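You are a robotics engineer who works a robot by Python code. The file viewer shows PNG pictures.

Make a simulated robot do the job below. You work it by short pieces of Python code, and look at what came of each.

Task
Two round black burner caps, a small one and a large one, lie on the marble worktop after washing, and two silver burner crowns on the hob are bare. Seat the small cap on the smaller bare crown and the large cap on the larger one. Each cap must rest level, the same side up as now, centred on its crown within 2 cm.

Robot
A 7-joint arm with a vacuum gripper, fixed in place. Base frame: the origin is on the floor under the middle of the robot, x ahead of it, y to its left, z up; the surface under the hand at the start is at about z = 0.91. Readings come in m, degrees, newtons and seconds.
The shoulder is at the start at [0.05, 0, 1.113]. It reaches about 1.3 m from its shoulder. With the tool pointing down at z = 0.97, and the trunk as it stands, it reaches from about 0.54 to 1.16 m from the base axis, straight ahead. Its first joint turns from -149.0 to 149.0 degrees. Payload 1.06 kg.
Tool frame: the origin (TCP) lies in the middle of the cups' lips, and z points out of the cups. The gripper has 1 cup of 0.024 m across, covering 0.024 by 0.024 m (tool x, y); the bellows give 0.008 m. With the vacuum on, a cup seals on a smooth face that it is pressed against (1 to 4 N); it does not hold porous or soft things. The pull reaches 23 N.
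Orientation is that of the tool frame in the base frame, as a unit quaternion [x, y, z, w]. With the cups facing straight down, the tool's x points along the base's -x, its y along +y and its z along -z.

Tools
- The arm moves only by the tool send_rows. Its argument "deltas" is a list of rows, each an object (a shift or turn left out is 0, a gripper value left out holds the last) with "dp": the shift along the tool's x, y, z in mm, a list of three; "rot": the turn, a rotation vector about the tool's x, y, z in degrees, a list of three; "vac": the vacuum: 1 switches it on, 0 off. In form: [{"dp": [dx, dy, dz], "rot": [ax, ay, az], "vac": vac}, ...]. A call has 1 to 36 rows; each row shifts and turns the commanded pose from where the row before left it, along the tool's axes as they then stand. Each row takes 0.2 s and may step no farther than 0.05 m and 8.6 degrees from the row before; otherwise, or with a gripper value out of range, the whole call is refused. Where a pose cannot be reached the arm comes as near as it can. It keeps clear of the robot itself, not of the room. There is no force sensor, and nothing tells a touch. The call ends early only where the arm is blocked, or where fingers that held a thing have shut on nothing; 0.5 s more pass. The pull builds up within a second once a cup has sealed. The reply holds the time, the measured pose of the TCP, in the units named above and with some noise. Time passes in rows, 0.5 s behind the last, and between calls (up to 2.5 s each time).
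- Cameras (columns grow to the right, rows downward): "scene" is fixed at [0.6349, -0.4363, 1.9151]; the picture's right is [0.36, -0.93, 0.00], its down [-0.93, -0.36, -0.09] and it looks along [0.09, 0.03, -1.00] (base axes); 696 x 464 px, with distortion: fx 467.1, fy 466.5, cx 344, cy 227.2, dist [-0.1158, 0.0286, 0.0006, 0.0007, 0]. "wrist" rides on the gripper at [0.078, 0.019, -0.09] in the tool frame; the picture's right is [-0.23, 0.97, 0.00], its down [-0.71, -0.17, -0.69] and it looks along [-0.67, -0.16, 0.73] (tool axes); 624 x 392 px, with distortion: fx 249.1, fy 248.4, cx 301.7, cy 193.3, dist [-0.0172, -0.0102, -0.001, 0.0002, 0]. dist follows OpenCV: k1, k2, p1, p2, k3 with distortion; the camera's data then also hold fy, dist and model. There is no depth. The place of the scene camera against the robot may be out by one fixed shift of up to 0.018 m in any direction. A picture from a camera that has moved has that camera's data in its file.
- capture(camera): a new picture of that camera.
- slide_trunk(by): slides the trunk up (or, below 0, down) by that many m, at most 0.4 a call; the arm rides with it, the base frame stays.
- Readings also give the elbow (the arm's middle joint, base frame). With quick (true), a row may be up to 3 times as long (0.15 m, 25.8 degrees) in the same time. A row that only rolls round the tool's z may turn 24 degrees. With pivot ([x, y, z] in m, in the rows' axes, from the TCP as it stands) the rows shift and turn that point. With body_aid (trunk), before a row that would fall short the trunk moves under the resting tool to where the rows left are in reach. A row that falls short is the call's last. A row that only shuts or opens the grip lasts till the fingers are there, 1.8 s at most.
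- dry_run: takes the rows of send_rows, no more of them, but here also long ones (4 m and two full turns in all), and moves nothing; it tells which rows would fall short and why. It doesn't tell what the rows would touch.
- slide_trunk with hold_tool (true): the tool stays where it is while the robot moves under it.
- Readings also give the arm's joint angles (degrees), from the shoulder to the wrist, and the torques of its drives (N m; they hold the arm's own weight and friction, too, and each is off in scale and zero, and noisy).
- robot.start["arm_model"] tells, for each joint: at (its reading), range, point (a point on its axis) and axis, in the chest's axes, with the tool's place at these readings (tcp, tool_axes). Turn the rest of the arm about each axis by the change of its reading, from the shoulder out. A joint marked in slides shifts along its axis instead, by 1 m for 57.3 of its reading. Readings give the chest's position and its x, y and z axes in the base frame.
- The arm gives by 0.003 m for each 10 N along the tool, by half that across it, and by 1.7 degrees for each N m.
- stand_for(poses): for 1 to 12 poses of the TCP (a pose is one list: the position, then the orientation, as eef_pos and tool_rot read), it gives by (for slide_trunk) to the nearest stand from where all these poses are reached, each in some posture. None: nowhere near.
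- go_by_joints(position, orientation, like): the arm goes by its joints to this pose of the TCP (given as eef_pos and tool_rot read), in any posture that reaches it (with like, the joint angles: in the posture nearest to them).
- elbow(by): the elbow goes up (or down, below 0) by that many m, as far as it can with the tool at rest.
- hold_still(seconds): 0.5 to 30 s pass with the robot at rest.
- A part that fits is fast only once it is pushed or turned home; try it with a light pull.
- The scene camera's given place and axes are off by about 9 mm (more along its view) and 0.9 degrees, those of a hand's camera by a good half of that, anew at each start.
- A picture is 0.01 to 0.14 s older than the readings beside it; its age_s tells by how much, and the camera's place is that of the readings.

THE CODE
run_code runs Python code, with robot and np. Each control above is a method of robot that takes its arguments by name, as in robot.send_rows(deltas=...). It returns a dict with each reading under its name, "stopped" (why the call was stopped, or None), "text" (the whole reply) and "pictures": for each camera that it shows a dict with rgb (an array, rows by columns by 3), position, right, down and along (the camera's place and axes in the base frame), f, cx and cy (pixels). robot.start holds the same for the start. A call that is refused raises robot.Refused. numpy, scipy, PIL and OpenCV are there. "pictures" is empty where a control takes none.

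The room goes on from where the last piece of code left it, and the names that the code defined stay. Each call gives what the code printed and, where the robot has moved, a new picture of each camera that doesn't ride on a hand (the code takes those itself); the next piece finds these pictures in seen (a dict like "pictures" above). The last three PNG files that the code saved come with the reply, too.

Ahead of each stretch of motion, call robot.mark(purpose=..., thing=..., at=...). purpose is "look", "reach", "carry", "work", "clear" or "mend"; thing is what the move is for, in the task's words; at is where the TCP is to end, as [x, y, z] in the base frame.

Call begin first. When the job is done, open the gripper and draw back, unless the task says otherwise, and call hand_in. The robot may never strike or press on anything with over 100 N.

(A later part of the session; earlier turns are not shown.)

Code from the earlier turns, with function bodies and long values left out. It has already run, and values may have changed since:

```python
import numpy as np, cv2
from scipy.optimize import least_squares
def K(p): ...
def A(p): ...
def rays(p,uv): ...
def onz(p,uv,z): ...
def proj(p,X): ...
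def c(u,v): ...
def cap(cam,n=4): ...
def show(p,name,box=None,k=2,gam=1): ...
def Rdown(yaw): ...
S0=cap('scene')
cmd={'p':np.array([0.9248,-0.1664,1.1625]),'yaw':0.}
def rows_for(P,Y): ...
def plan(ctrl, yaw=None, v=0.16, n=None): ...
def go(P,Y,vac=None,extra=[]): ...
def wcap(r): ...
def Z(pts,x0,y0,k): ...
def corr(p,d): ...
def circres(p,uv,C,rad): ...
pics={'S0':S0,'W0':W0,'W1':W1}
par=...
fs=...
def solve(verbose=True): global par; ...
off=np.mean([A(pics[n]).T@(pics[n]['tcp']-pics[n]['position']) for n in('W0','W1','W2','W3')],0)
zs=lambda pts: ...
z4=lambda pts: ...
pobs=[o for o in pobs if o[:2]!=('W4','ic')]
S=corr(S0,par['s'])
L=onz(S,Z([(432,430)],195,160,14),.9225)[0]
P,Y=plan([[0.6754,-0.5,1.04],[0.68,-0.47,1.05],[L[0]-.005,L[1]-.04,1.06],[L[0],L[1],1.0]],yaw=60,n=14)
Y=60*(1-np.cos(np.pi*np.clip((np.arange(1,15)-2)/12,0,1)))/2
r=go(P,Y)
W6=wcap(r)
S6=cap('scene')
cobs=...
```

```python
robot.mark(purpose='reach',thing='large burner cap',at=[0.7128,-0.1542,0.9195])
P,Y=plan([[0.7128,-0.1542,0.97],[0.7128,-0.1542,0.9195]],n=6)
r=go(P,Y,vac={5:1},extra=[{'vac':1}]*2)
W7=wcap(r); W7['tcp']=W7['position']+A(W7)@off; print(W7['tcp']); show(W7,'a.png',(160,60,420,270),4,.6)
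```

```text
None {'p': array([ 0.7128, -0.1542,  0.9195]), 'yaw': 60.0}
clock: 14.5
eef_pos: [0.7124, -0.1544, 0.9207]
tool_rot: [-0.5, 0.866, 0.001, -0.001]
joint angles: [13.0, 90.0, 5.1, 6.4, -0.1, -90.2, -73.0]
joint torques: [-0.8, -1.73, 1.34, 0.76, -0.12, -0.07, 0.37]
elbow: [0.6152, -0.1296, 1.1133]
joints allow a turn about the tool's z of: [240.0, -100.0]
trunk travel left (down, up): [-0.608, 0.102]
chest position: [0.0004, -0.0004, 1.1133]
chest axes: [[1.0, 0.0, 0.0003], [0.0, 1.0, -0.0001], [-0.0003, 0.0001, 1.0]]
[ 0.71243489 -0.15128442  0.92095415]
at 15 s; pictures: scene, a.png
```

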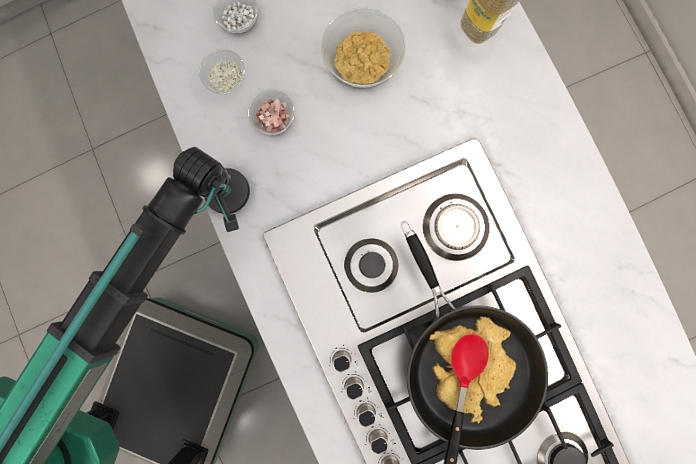

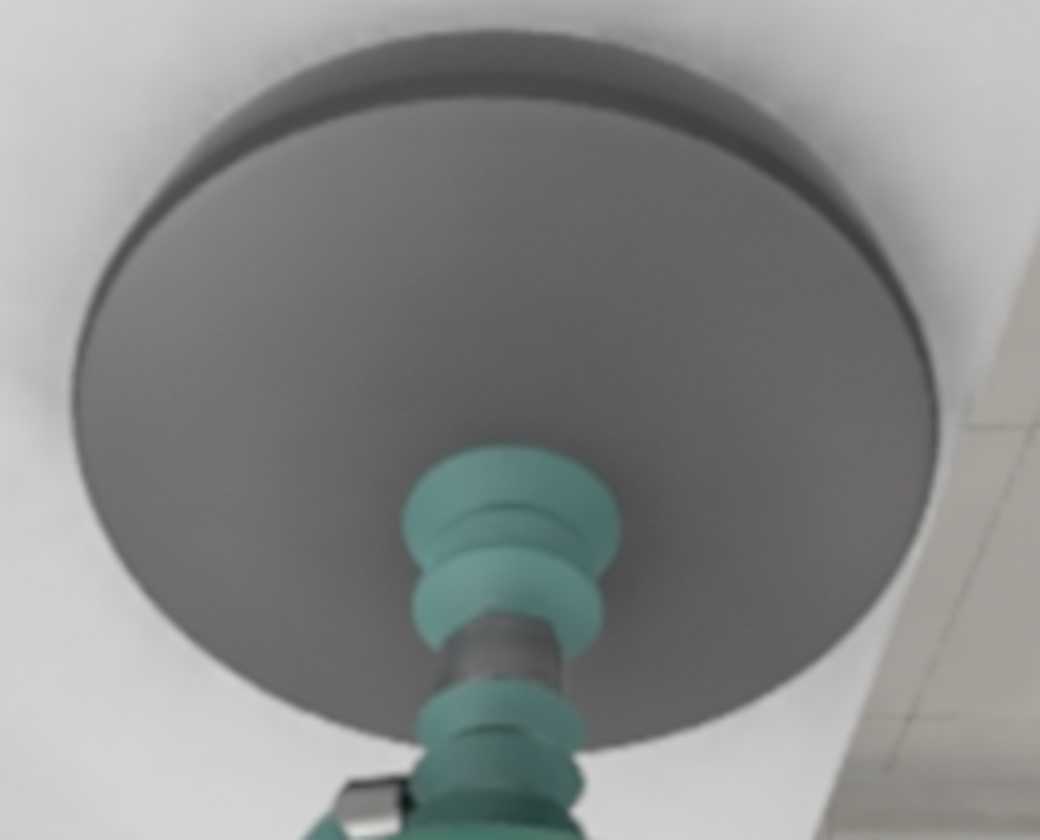

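```python
C7=corr(W7,par['w'])
uv=Z([(71,400),(95,520),(165,625),(270,700),(400,745),(620,748),(740,712),(850,635),(920,525),(940,425)],160,60,4)
so=least_squares(lambda x:circres(C7,uv,W7['tcp']+x,.0485),np.zeros(3)); print('held',so.x,np.std(so.fun)); heldL=so.x
tgt=np.r_[par['cl']-heldL[:2],1.03]
P,Y=plan([[0.7128,-0.1542,1.12],[0.73,-0.22,1.14],[0.81,-0.62,1.17],[tgt[0],tgt[1],1.17],tgt],n=23)
hp=np.linspace([0.676,-0.62,1.025],[0.772,-0.52,1.04],30)
for q in P:
    dh=np.maximum(np.linalg.norm(hp[:,:2]-q[:2],axis=1)-.0485,0); dz=np.maximum(q[2]-.015-hp[:,2],0)
    print(np.round(q,3),round(np.hypot(dh,dz).min()-.012,3))
print(np.linalg.norm(np.diff(P,axis=0),axis=1).max()); print(robot.dry_run(deltas=rows_for(P,Y))['text'])
print('ham bowl',onz(S,[(271,113)],.95))
```

```text
held [ 0.00080683 -0.00035752  0.00164611] 0.46458798317078603
[ 0.713 -0.154  0.923] 0.31
[ 0.713 -0.154  0.933] 0.31
[ 0.713 -0.155  0.949] 0.309
[ 0.713 -0.157  0.97 ] 0.307
[ 0.715 -0.161  0.998] 0.303
[ 0.717 -0.172  1.028] 0.292
[ 0.722 -0.193  1.059] 0.271
[ 0.728 -0.223  1.085] 0.241
[ 0.736 -0.261  1.105] 0.206
[ 0.745 -0.304  1.12 ] 0.169
[ 0.755 -0.349  1.131] 0.133
[ 0.764 -0.395  1.139] 0.101
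[ 0.774 -0.442  1.144] 0.081
[ 0.783 -0.487  1.146] 0.079
[ 0.792 -0.53   1.145] 0.078
[ 0.8   -0.569  1.139] 0.073
[ 0.807 -0.604  1.127] 0.071
[ 0.812 -0.628  1.106] 0.066
[ 0.814 -0.638  1.081] 0.059
[ 0.815 -0.641  1.059] 0.055
[ 0.815 -0.641  1.043] 0.055
[ 0.815 -0.641  1.033] 0.055
[ 0.815 -0.641  1.03 ] 0.055
0.047856592564876385
every row is in reach
ham bowl [[ 0.89626945 -0.19086358  0.95      ]]
at 15 s; pictures: scene
```

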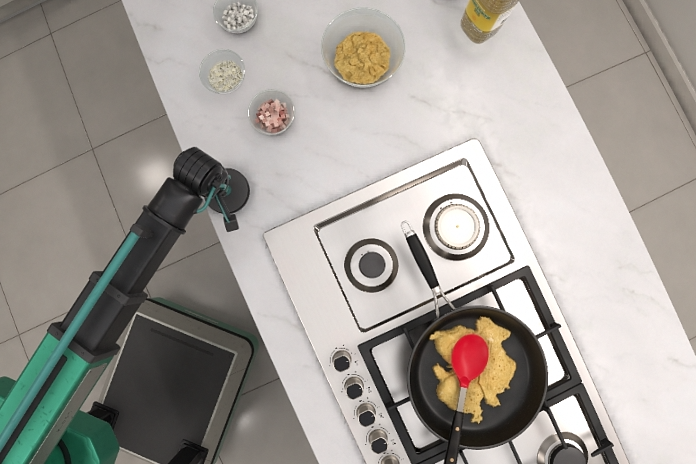

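```python
robot.mark(purpose='carry',thing='large burner cap',at=[float(tgt[0]),float(tgt[1]),0.938])
r=go(P,Y)
W8=wcap(r); W8['tcp']=W8['position']+A(W8)@off; print(W8['tcp']); show(W8,'w8.png'); show(W8,'a.png',(160,0,420,260),4,.7)
```

```text
None {'p': array([ 0.81506124, -0.64134116,  1.03      ]), 'yaw': 60.0}
clock: 19.7
eef_pos: [0.8144, -0.6426, 1.0308]
tool_rot: [-0.5, 0.866, 0.001, -0.001]
joint angles: [40.0, 96.3, 14.4, 15.6, -0.2, -96.4, -99.9]
joint torques: [-2.0, 5.94, 3.56, 0.86, -0.12, -0.04, 0.35]
elbow: [0.7375, -0.5769, 1.2105]
joints allow a turn about the tool's z of: [270.0, -70.0]
trunk travel left (down, up): [-0.608, 0.102]
chest position: [0.0015, 0.0001, 1.1135]
chest axes: [[1.0, 0.0, -0.0001], [0.0, 1.0, 0.0001], [0.0001, -0.0001, 1.0]]
[ 0.81440572 -0.64098782  1.02992122]
at 20 s; pictures: scene, w8.png, a.png
```

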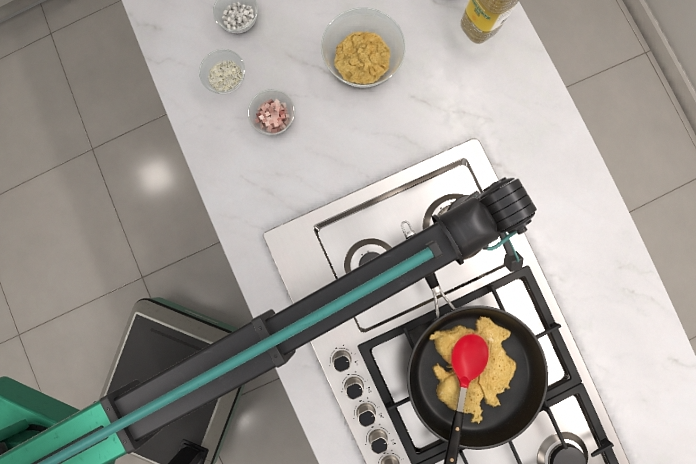

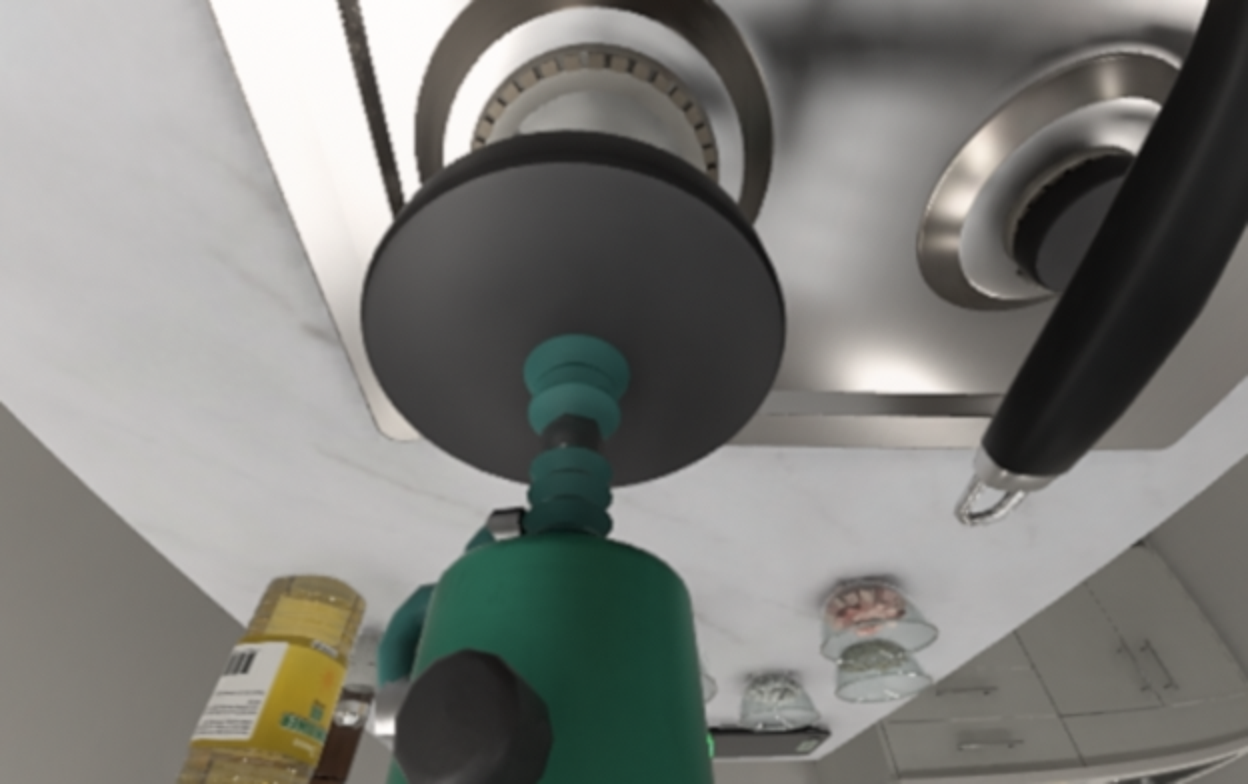

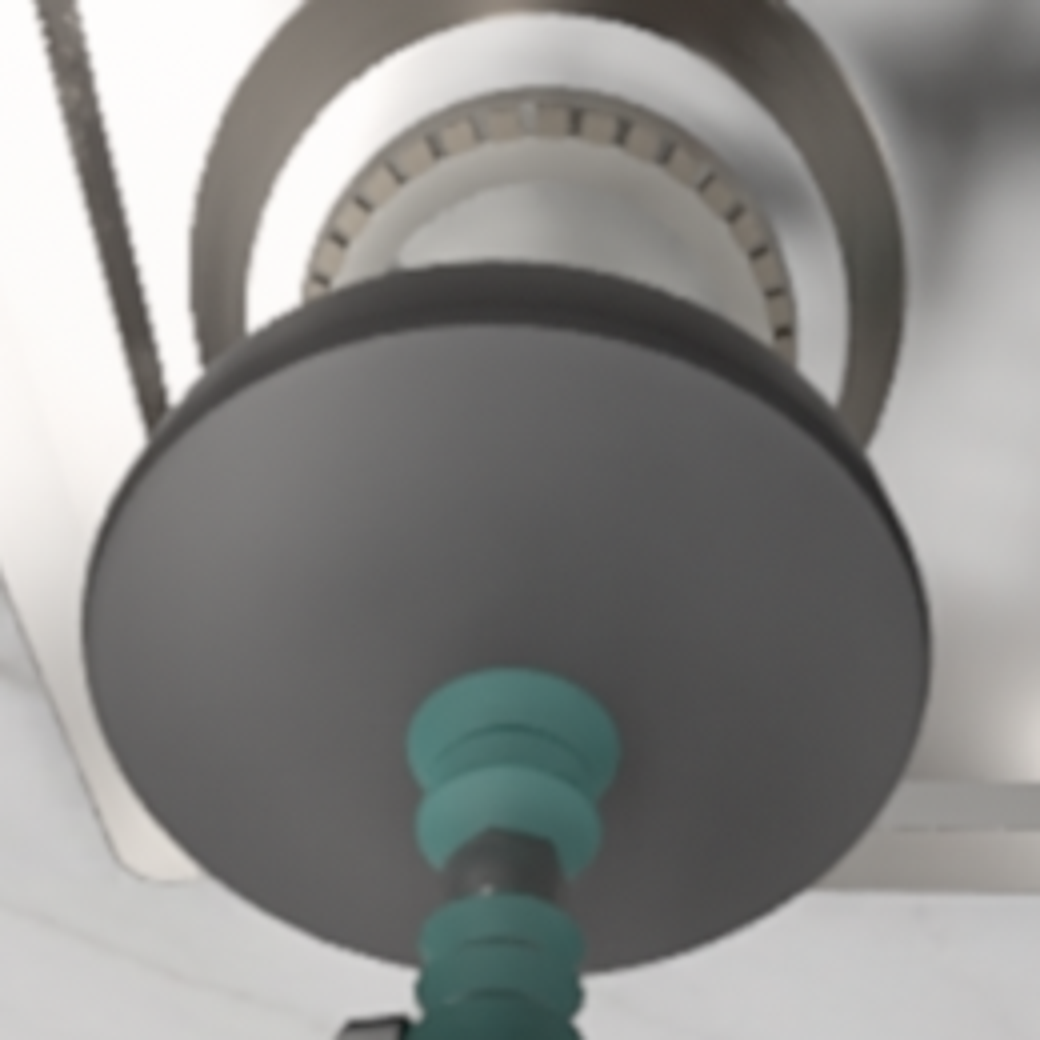

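```python
pics['W8']=W8
z8=lambda pts:Z(pts,160,0,4)
par['held8']=np.zeros(3); fs['held8']=lambda v:(W8['tcp']+v['held8'],v['large'][3])
par['ht']=np.array([.77,-.52,1.03])
cobs+=[('W8','cl0',z8([(190,260),(200,360),(208,150),(255,55),(295,8),(795,10),(860,105),(898,210),(906,300),(885,410)]),.6),
('W8','cl1',z8([(245,300),(265,200),(330,100),(430,33),(550,12),(670,38),(770,112),(832,215),(849,320),(840,395)]),.5),
('W8','cl2',z8([(335,280),(375,210),(450,156),(550,136),(650,160),(720,215),(765,290)]),.6),
('W8','held8',z8([(81,620),(105,740),(175,845),(280,922),(400,966),(620,970),(740,932),(845,857),(912,750),(933,650)]),.5)]
pobs+=[('W8','hc',Z([(388,437)],0,0,2),1.5),('W8','ht',Z([(966,523)],0,0,2),2),('S0','ht',zs([(548,285)]),.7)]
solve()
```

```text
w [ 0.0059  0.0035  0.0024  0.0071  0.003  -0.0099] +- [0.0002 0.0002 0.0007 0.0014 0.0009 0.0009]
s [ 0.0111 -0.0041  0.0192 -0.0065  0.0052  0.0079] +- [0.0026 0.0044 0.001  0.0046 0.0026 0.0012]
small [ 0.8594 -0.3315  0.9249  0.0258] +- [0.0004 0.0002 0.0006 0.0001]
th [0.0135] +- [0.0005]
hc [ 1.0102 -0.6177  0.9174] +- [0.0011 0.0013 0.0012]
ic [ 0.9525 -0.6106  0.9167] +- [0.0011 0.0016 0.0015]
comp [0.0042] +- [0.0003]
cs [ 0.6731 -0.4999] +- [0.0004 0.0002]
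csz [0.9094 0.9189 0.9291 0.9227] +- [0.0007 0.0006 0.0009 0.0013]
csr [0.0574 0.0442 0.021 ] +- [0.0002 0.0002 0.0001]
cl [ 0.8123 -0.6407] +- [0.0003 0.0002]
clz [0.911  0.9199 0.9278 0.922 ] +- [0.0006 0.0006 0.0007 0.0008]
clr [0.0721 0.0593 0.0434] +- [0.0002 0.0002 0.0002]
ic2 [ 0.7029 -0.3632  0.9123] +- [0.0013 0.0014 0.0026]
held [-0.0017  0.0007  0.0022] +- [0.0005 0.0002 0.0007]
hb [ 0.6733 -0.6189  1.0227] +- [0.0015 0.0021 0.0024]
csj [ 0.6731 -0.4999  0.9227] +- [0.0004 0.0002 0.0013]
clj [ 0.8123 -0.6407  0.922 ] +- [0.0003 0.0003 0.0007]
held4 [-0.0021  0.0011  0.0141] +- [0.0007 0.0003 0.0009]
large [ 0.7126 -0.1543  0.924   0.0485] +- [0.0006 0.0006 0.0015 0.0004]
thl [0.0121] +- [0.0031]
held8 [ 0.0001 -0.0009 -0.0004] +- [0.0006 0.0006 0.001 ]
ht [ 0.7671 -0.5196  1.0366] +- [0.0009 0.0013 0.0014]
W1 small 1.43; W1 small 1.31; W1 smallb 0.68; W0 small 0.3; W0 smallb 0.24; S0 small 0.32; W1 cup1 0.48; S0 cup0 0.26; W2 small 0.94; W2 smallb 0.84; W2 cup2 0.59; W3 cs0 0.59; W3 cs1 0.48; W3 cs2 0.29; S0 cs0 0.22; S0 cs1 0.26; S0 cl0 0.19; S0 cl1 0.33; W3 cl0 0.51; W3 cl1 0.44; W3 cl2 0.2; W3 held 0.6; W3 heldb 0.37; W4 cs0 0.81; W4 cs0 2.27; W4 cs1 0.35; W4 held4 0.47; W6 large 0.23; W6 largeb 0.47; S0 large 0.17; W8 cl0 0.44; W8 cl1 0.24; W8 cl2 0.53; W8 held8 0.3; W0 hc 1.13; W1 hc 0.61; S0 hc 0.85; W0 ic 0.17; W1 ic 1.12; S0 ic 0.39; W2 hc 1.51; W2 ic 2.01; W3 csj 0.06; S0 csj 0.52; W3 clj 0.07; S0 clj 0.09; W3 ic2 0.22; S0 ic2 0.42; W3 hb 1.07; S0 hb 0.48; W4 clj 0.13; W4 ic2 2.11; W8 hc 0.52; W8 ht 0.32; S0 ht 0.13;
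at 20 s; pictures: none, as the robot has not moved
```

```python
robot.mark(purpose='carry',thing='large burner cap',at=[0.8127,-0.6401,0.9378])
P,Y=plan([[0.8127,-0.6401,1.0],[0.8127,-0.6401,0.9378]],n=8)
r=go(P,Y)
W9=wcap(r); W9['tcp']=W9['position']+A(W9)@off; print(W9['tcp']); show(W9,'w9.png')
a=np.hstack([p['rgb'][0:270,150:430] for p in(W8,W9)]); show({'rgb':a},'a.png',None,3,.6)
```

```text
None {'p': array([ 0.8127, -0.6401,  0.9378]), 'yaw': 60.0}
clock: 21.6
eef_pos: [0.8122, -0.6391, 0.9436]
tool_rot: [-0.5, 0.866, -0.001, -0.001]
joint angles: [40.0, 91.3, 14.2, 15.3, -0.2, -91.3, -99.9]
joint torques: [-2.19, -4.14, 1.76, -0.15, -0.07, -0.07, 0.26]
elbow: [0.7364, -0.5758, 1.1345]
joints allow a turn about the tool's z of: [270.0, -70.0]
trunk travel left (down, up): [-0.608, 0.102]
chest position: [-0.0001, 0.0008, 1.1141]
chest axes: [[1.0, 0.0, 0.0006], [0.0, 1.0, -0.0005], [-0.0006, 0.0005, 1.0]]
[ 0.81189777 -0.63793669  0.94378828]
at 22 s; pictures: scene, w9.png, a.png
```

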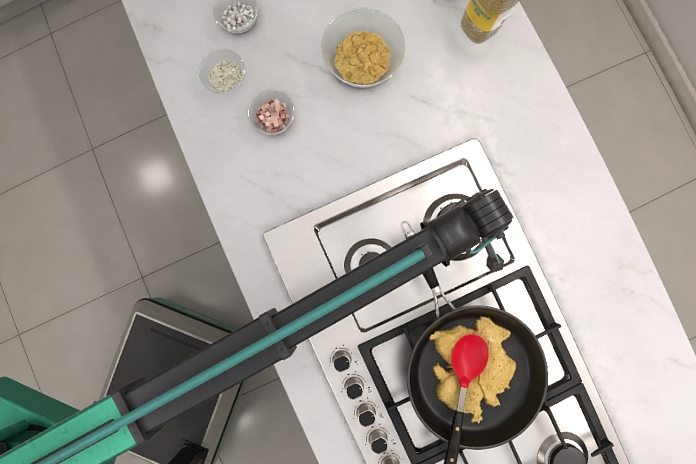

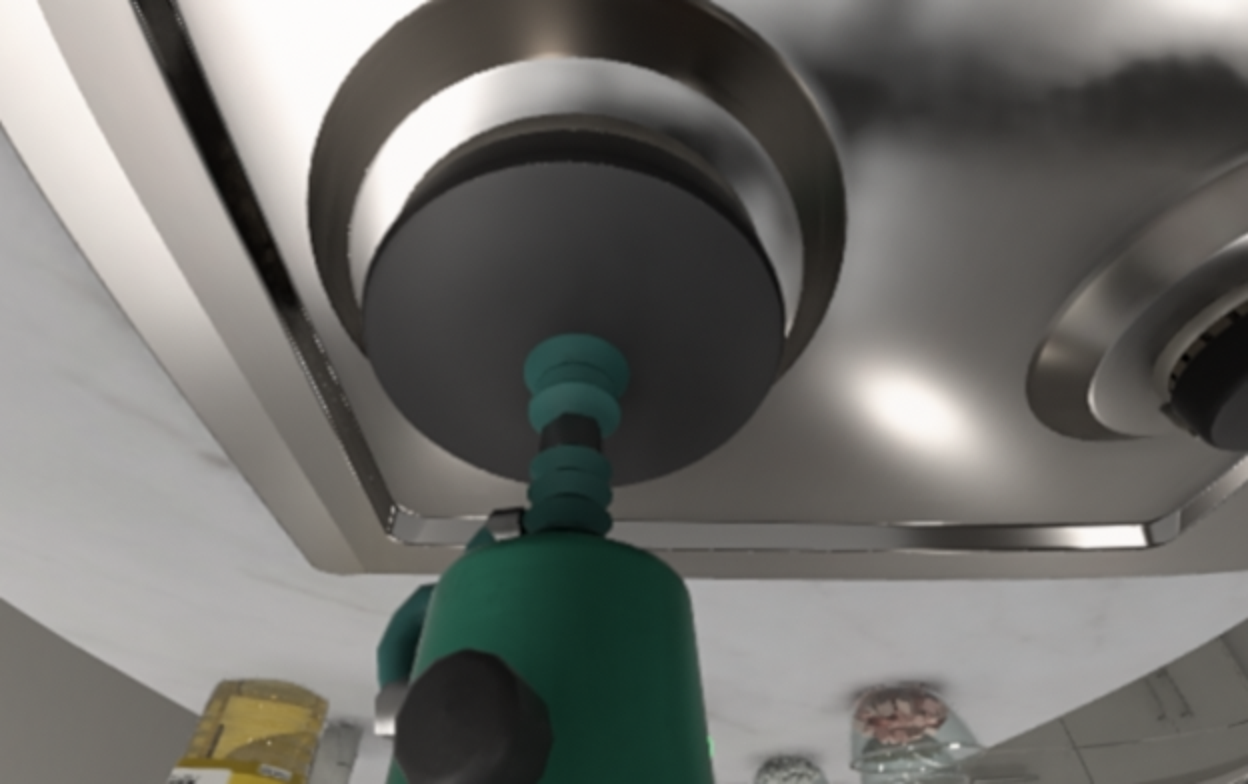

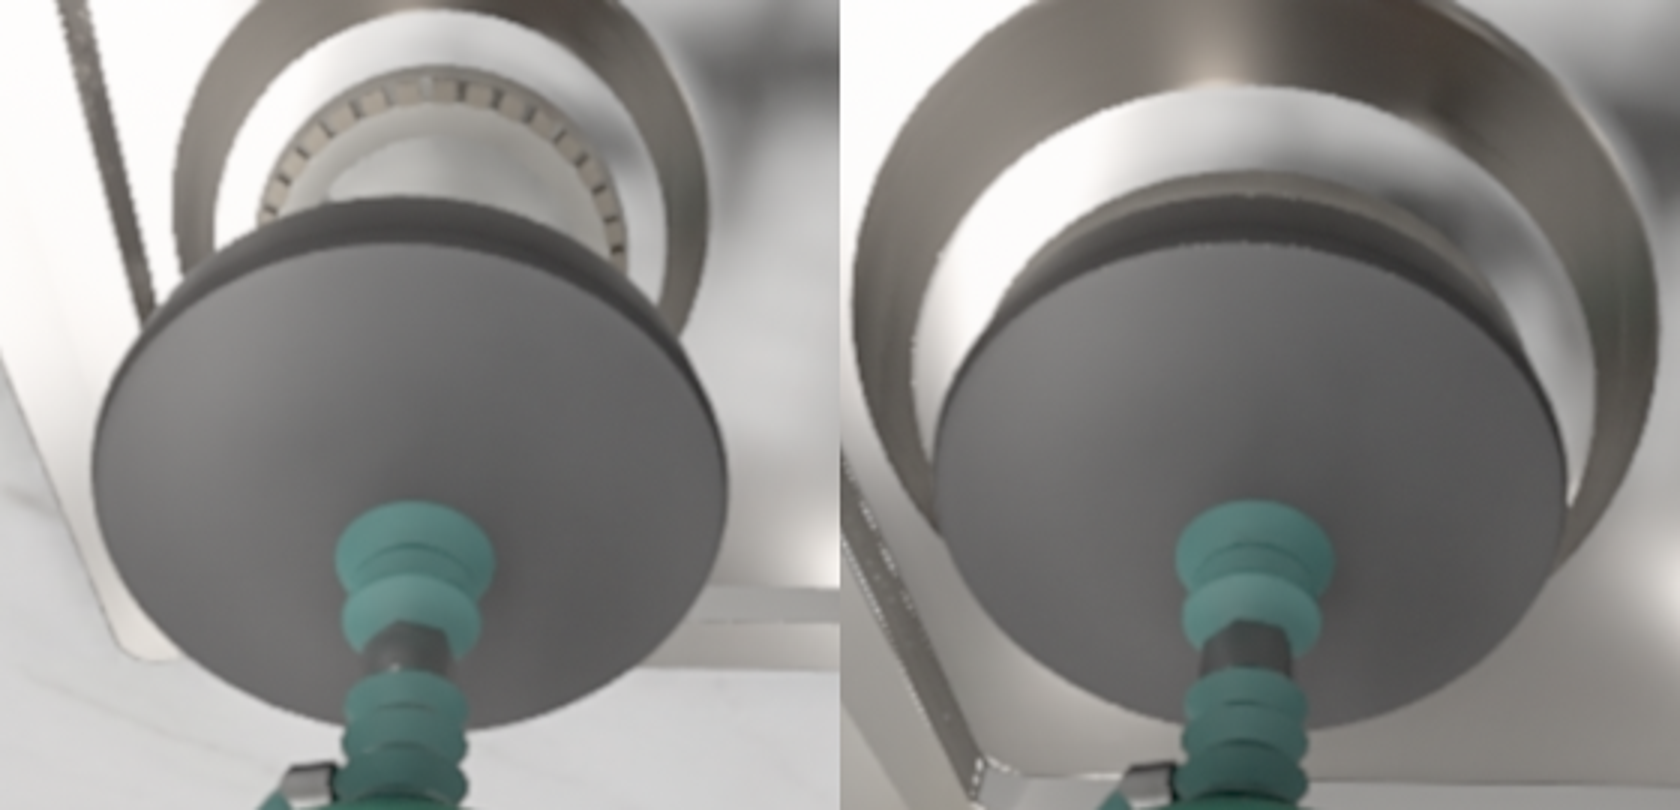

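```python
C9=corr(W9,par['w'])
z9=lambda pts:Z(np.array(pts)-[840,0],150,0,3)
uv1=z9([(912,375),(940,260),(1020,165),(1130,105),(1260,85),(1400,115),(1510,195),(1575,295),(1596,400),(1580,490)])
so=least_squares(lambda x:circres(C9,uv1,x,par['clr'][1]),np.r_[par['cl'],.92]); print('plate',so.x,np.std(so.fun))
print('cap rim - plate',W9['tcp']+par['held8']-so.x,' small one was',par['held4'][2]+par['csz'][2]-par['csz'][1])
S9=cap('scene'); a=np.hstack([p['rgb'][170:464,380:570] for p in(S0,S9)]+[np.abs(S9['rgb']-S0['rgb'])[170:464,380:570]*3]); show({'rgb':a},'a.png',None,3)
```

```text
plate [ 0.81229337 -0.63873652  0.92023149] 0.6829564919033095
cap rim - plate [-0.00025328 -0.00014356  0.02312594]  small one was 0.024340025726392267
at 22 s; pictures: a.png
```

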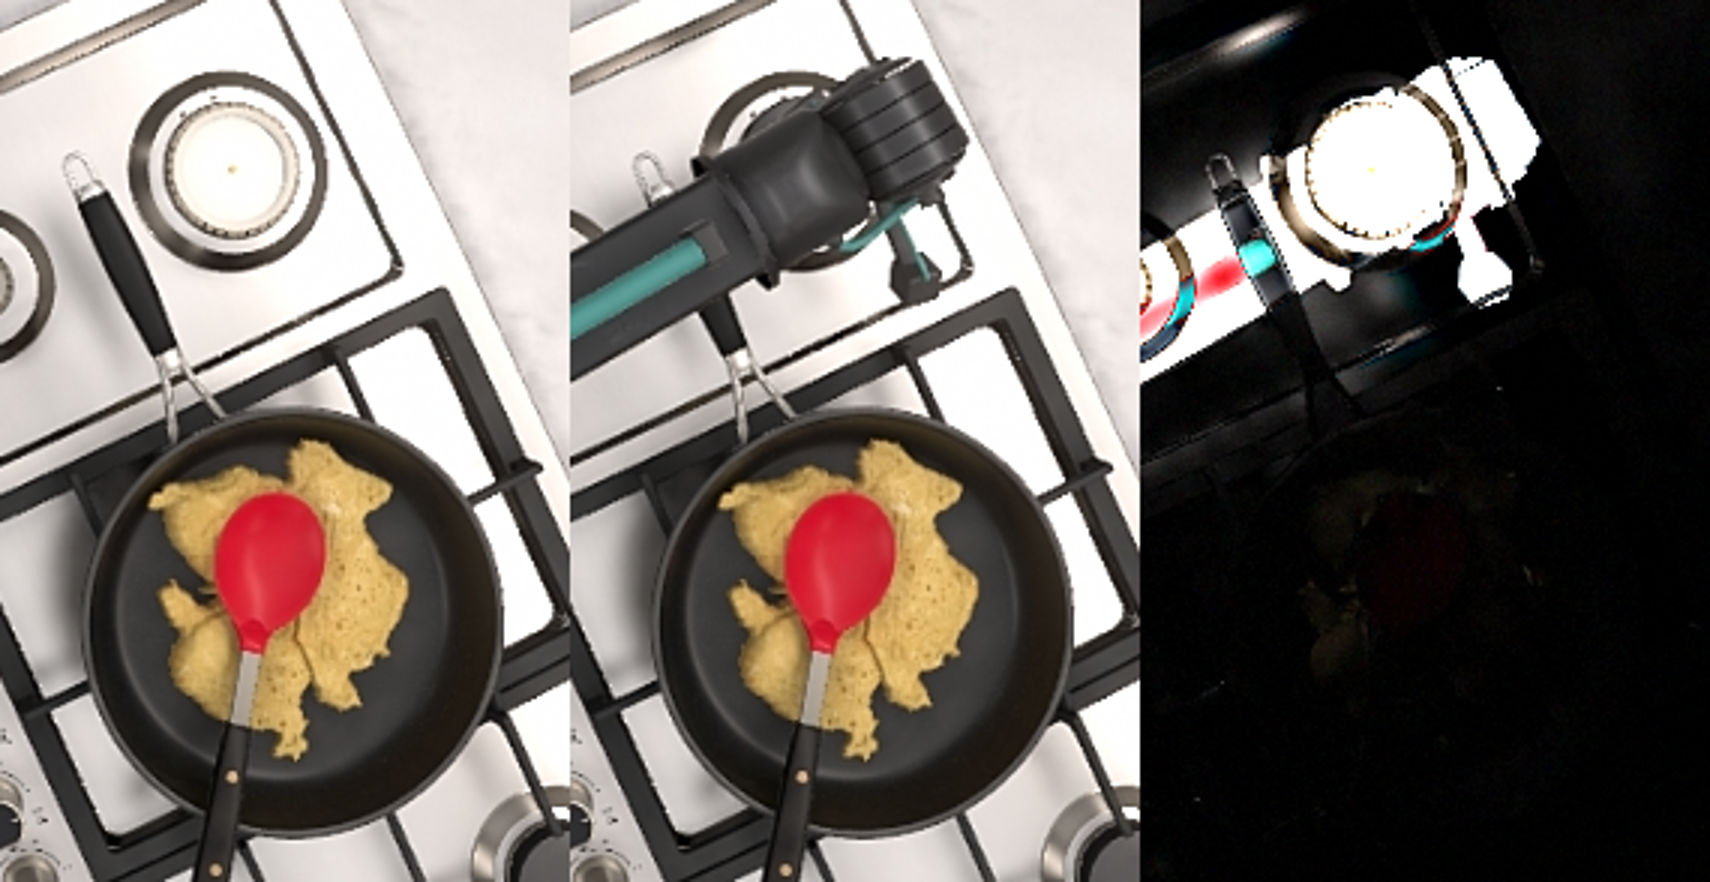

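```python
robot.mark(purpose='clear',thing='large burner cap',at=[0.8127,-0.6401,1.11])
P,Y=plan([[0.8127,-0.6401,1.11]],n=8)
P=np.vstack([[cmd['p']]*3,P]); Y=np.r_[[60.]*3,Y]
r=go(P,Y,vac={0:0})
WA=wcap(r); SA=cap('scene'); show(WA,'wa.png'); show(WA,'a.png',(200,0,520,160),5,.7)
```

```text
None {'p': array([ 0.8127, -0.6401,  1.11  ]), 'yaw': 60.0}
clock: 24.7
eef_pos: [0.8109, -0.6399, 1.1128]
tool_rot: [-0.5, 0.866, -0.001, -0.001]
joint angles: [40.1, 100.9, 14.7, 15.8, -0.2, -100.9, -100.0]
joint torques: [-0.87, 25.89, 8.15, 5.54, -0.15, 0.04, 0.28]
elbow: [0.7355, -0.5759, 1.2867]
joints allow a turn about the tool's z of: [270.0, -70.0]
trunk travel left (down, up): [-0.608, 0.102]
chest position: [-0.0012, -0.0012, 1.1138]
chest axes: [[1.0, 0.0, 0.0], [0.0, 1.0, 0.0001], [0.0, -0.0001, 1.0]]
at 25 s; pictures: scene, wa.png, a.png
```

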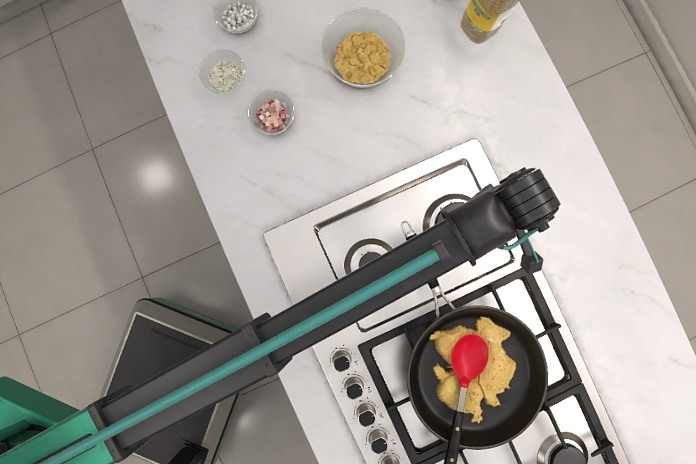

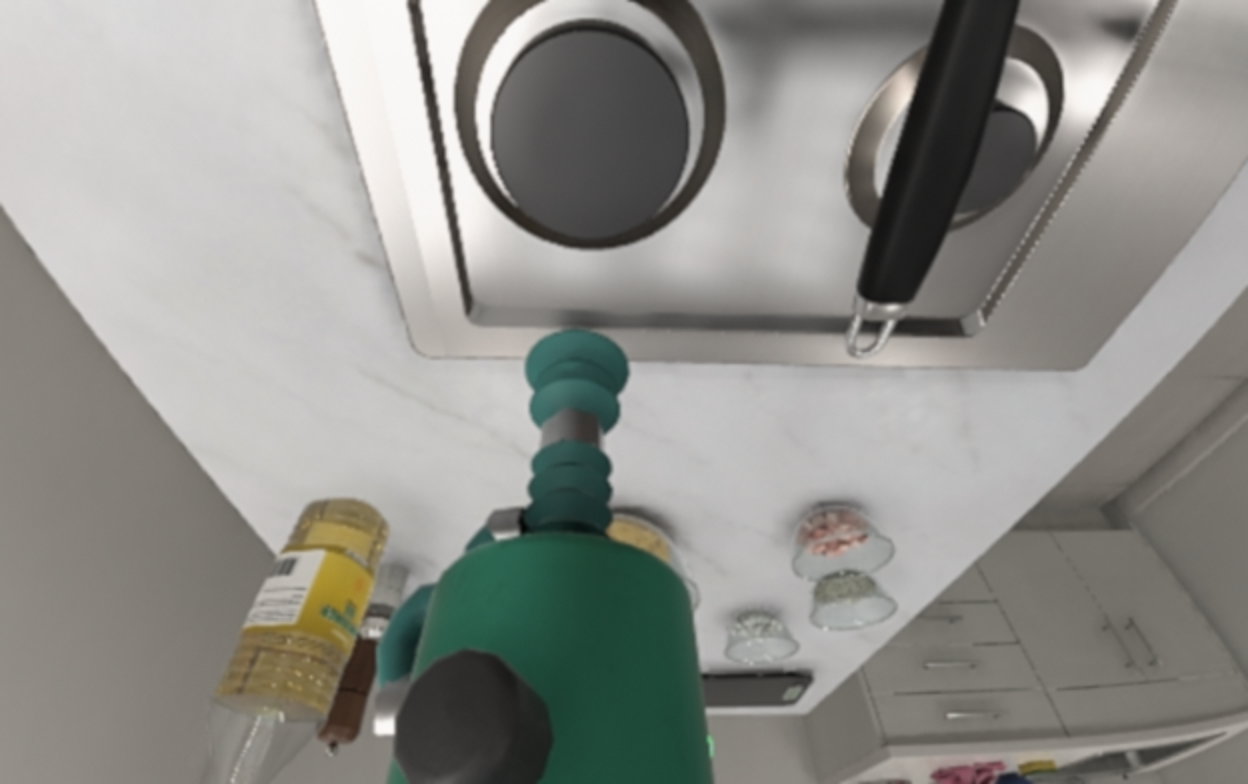

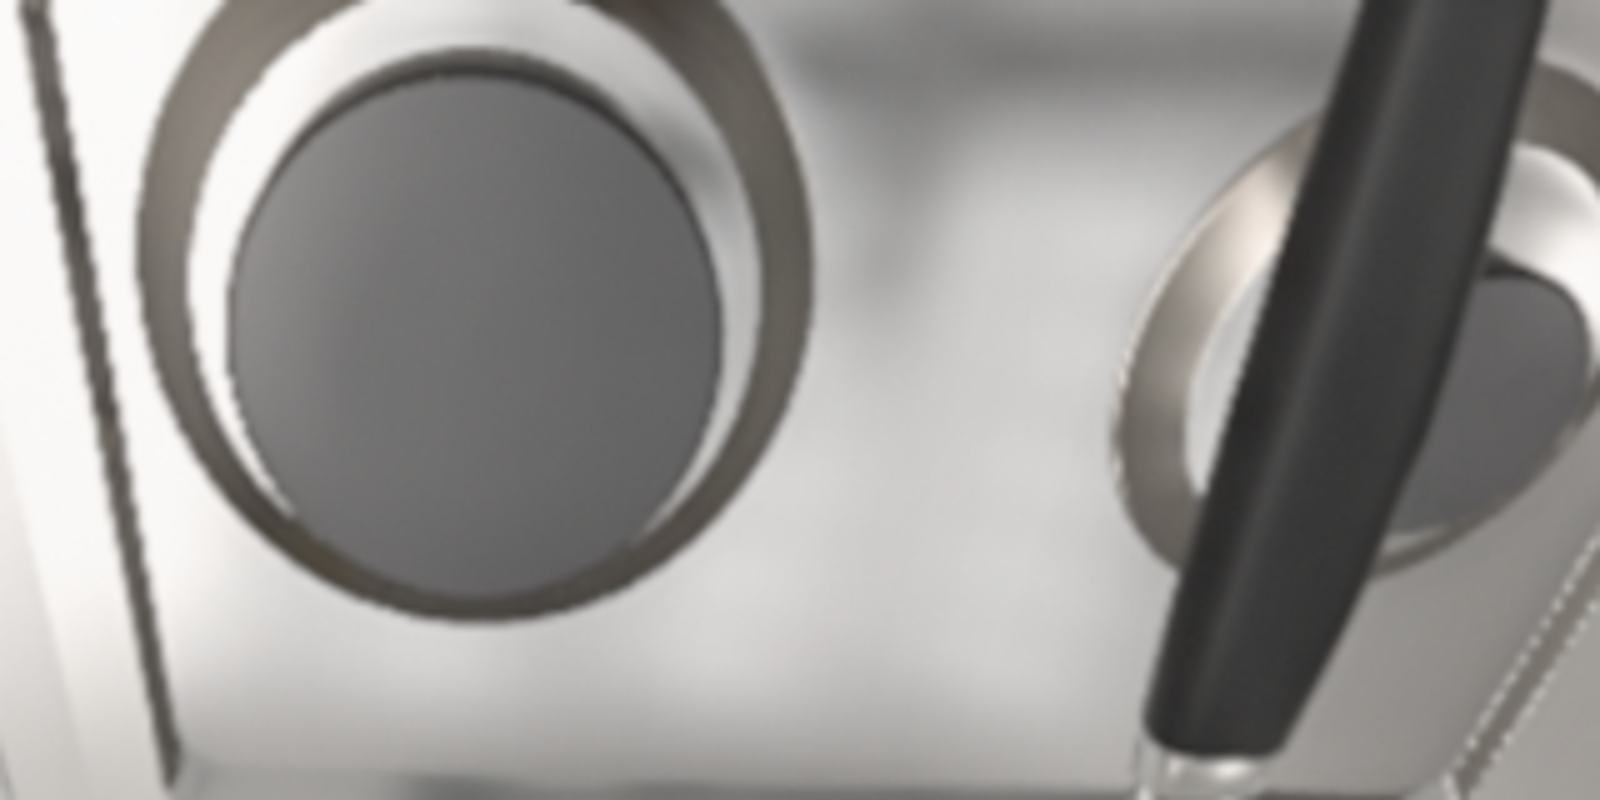

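```python
CA=corr(WA,par['w']); za=lambda p:Z(p,200,0,5)
f=lambda C,uv,rad,x0:least_squares(lambda x:circres(C,uv,x,rad),x0)
a=f(CA,za([(226,335),(245,440),(290,515),(380,578),(475,598),(570,580),(645,530),(700,445),(724,335),(470,72),(245,225),(700,220)]),par['large'][3],[.812,-.64,.94])
b=f(CA,za([(187,280),(205,400),(255,485),(210,160),(280,55),(370,3),(590,5),(680,70),(745,190),(760,300),(735,420)]),par['clr'][1],[.812,-.64,.92])
print('large cap - burner plate',a.x-b.x,np.std(a.fun),np.std(b.fun))
S=corr(S6,par['s']); print('small cap - crown',onz(S,zs([(297,640)]),.943)-onz(S,zs([(293,642)]),.919))
```

```text
large cap - burner plate [6.34762450e-05 7.14708200e-04 2.09025291e-02] 0.35935393236345536 0.46597881257220475
small cap - crown [[0.00013709 0.00056221 0.024     ]]
at 25 s; pictures: none, as the robot has not moved
```

Request:
hand_in()

```text
Handed in.
```

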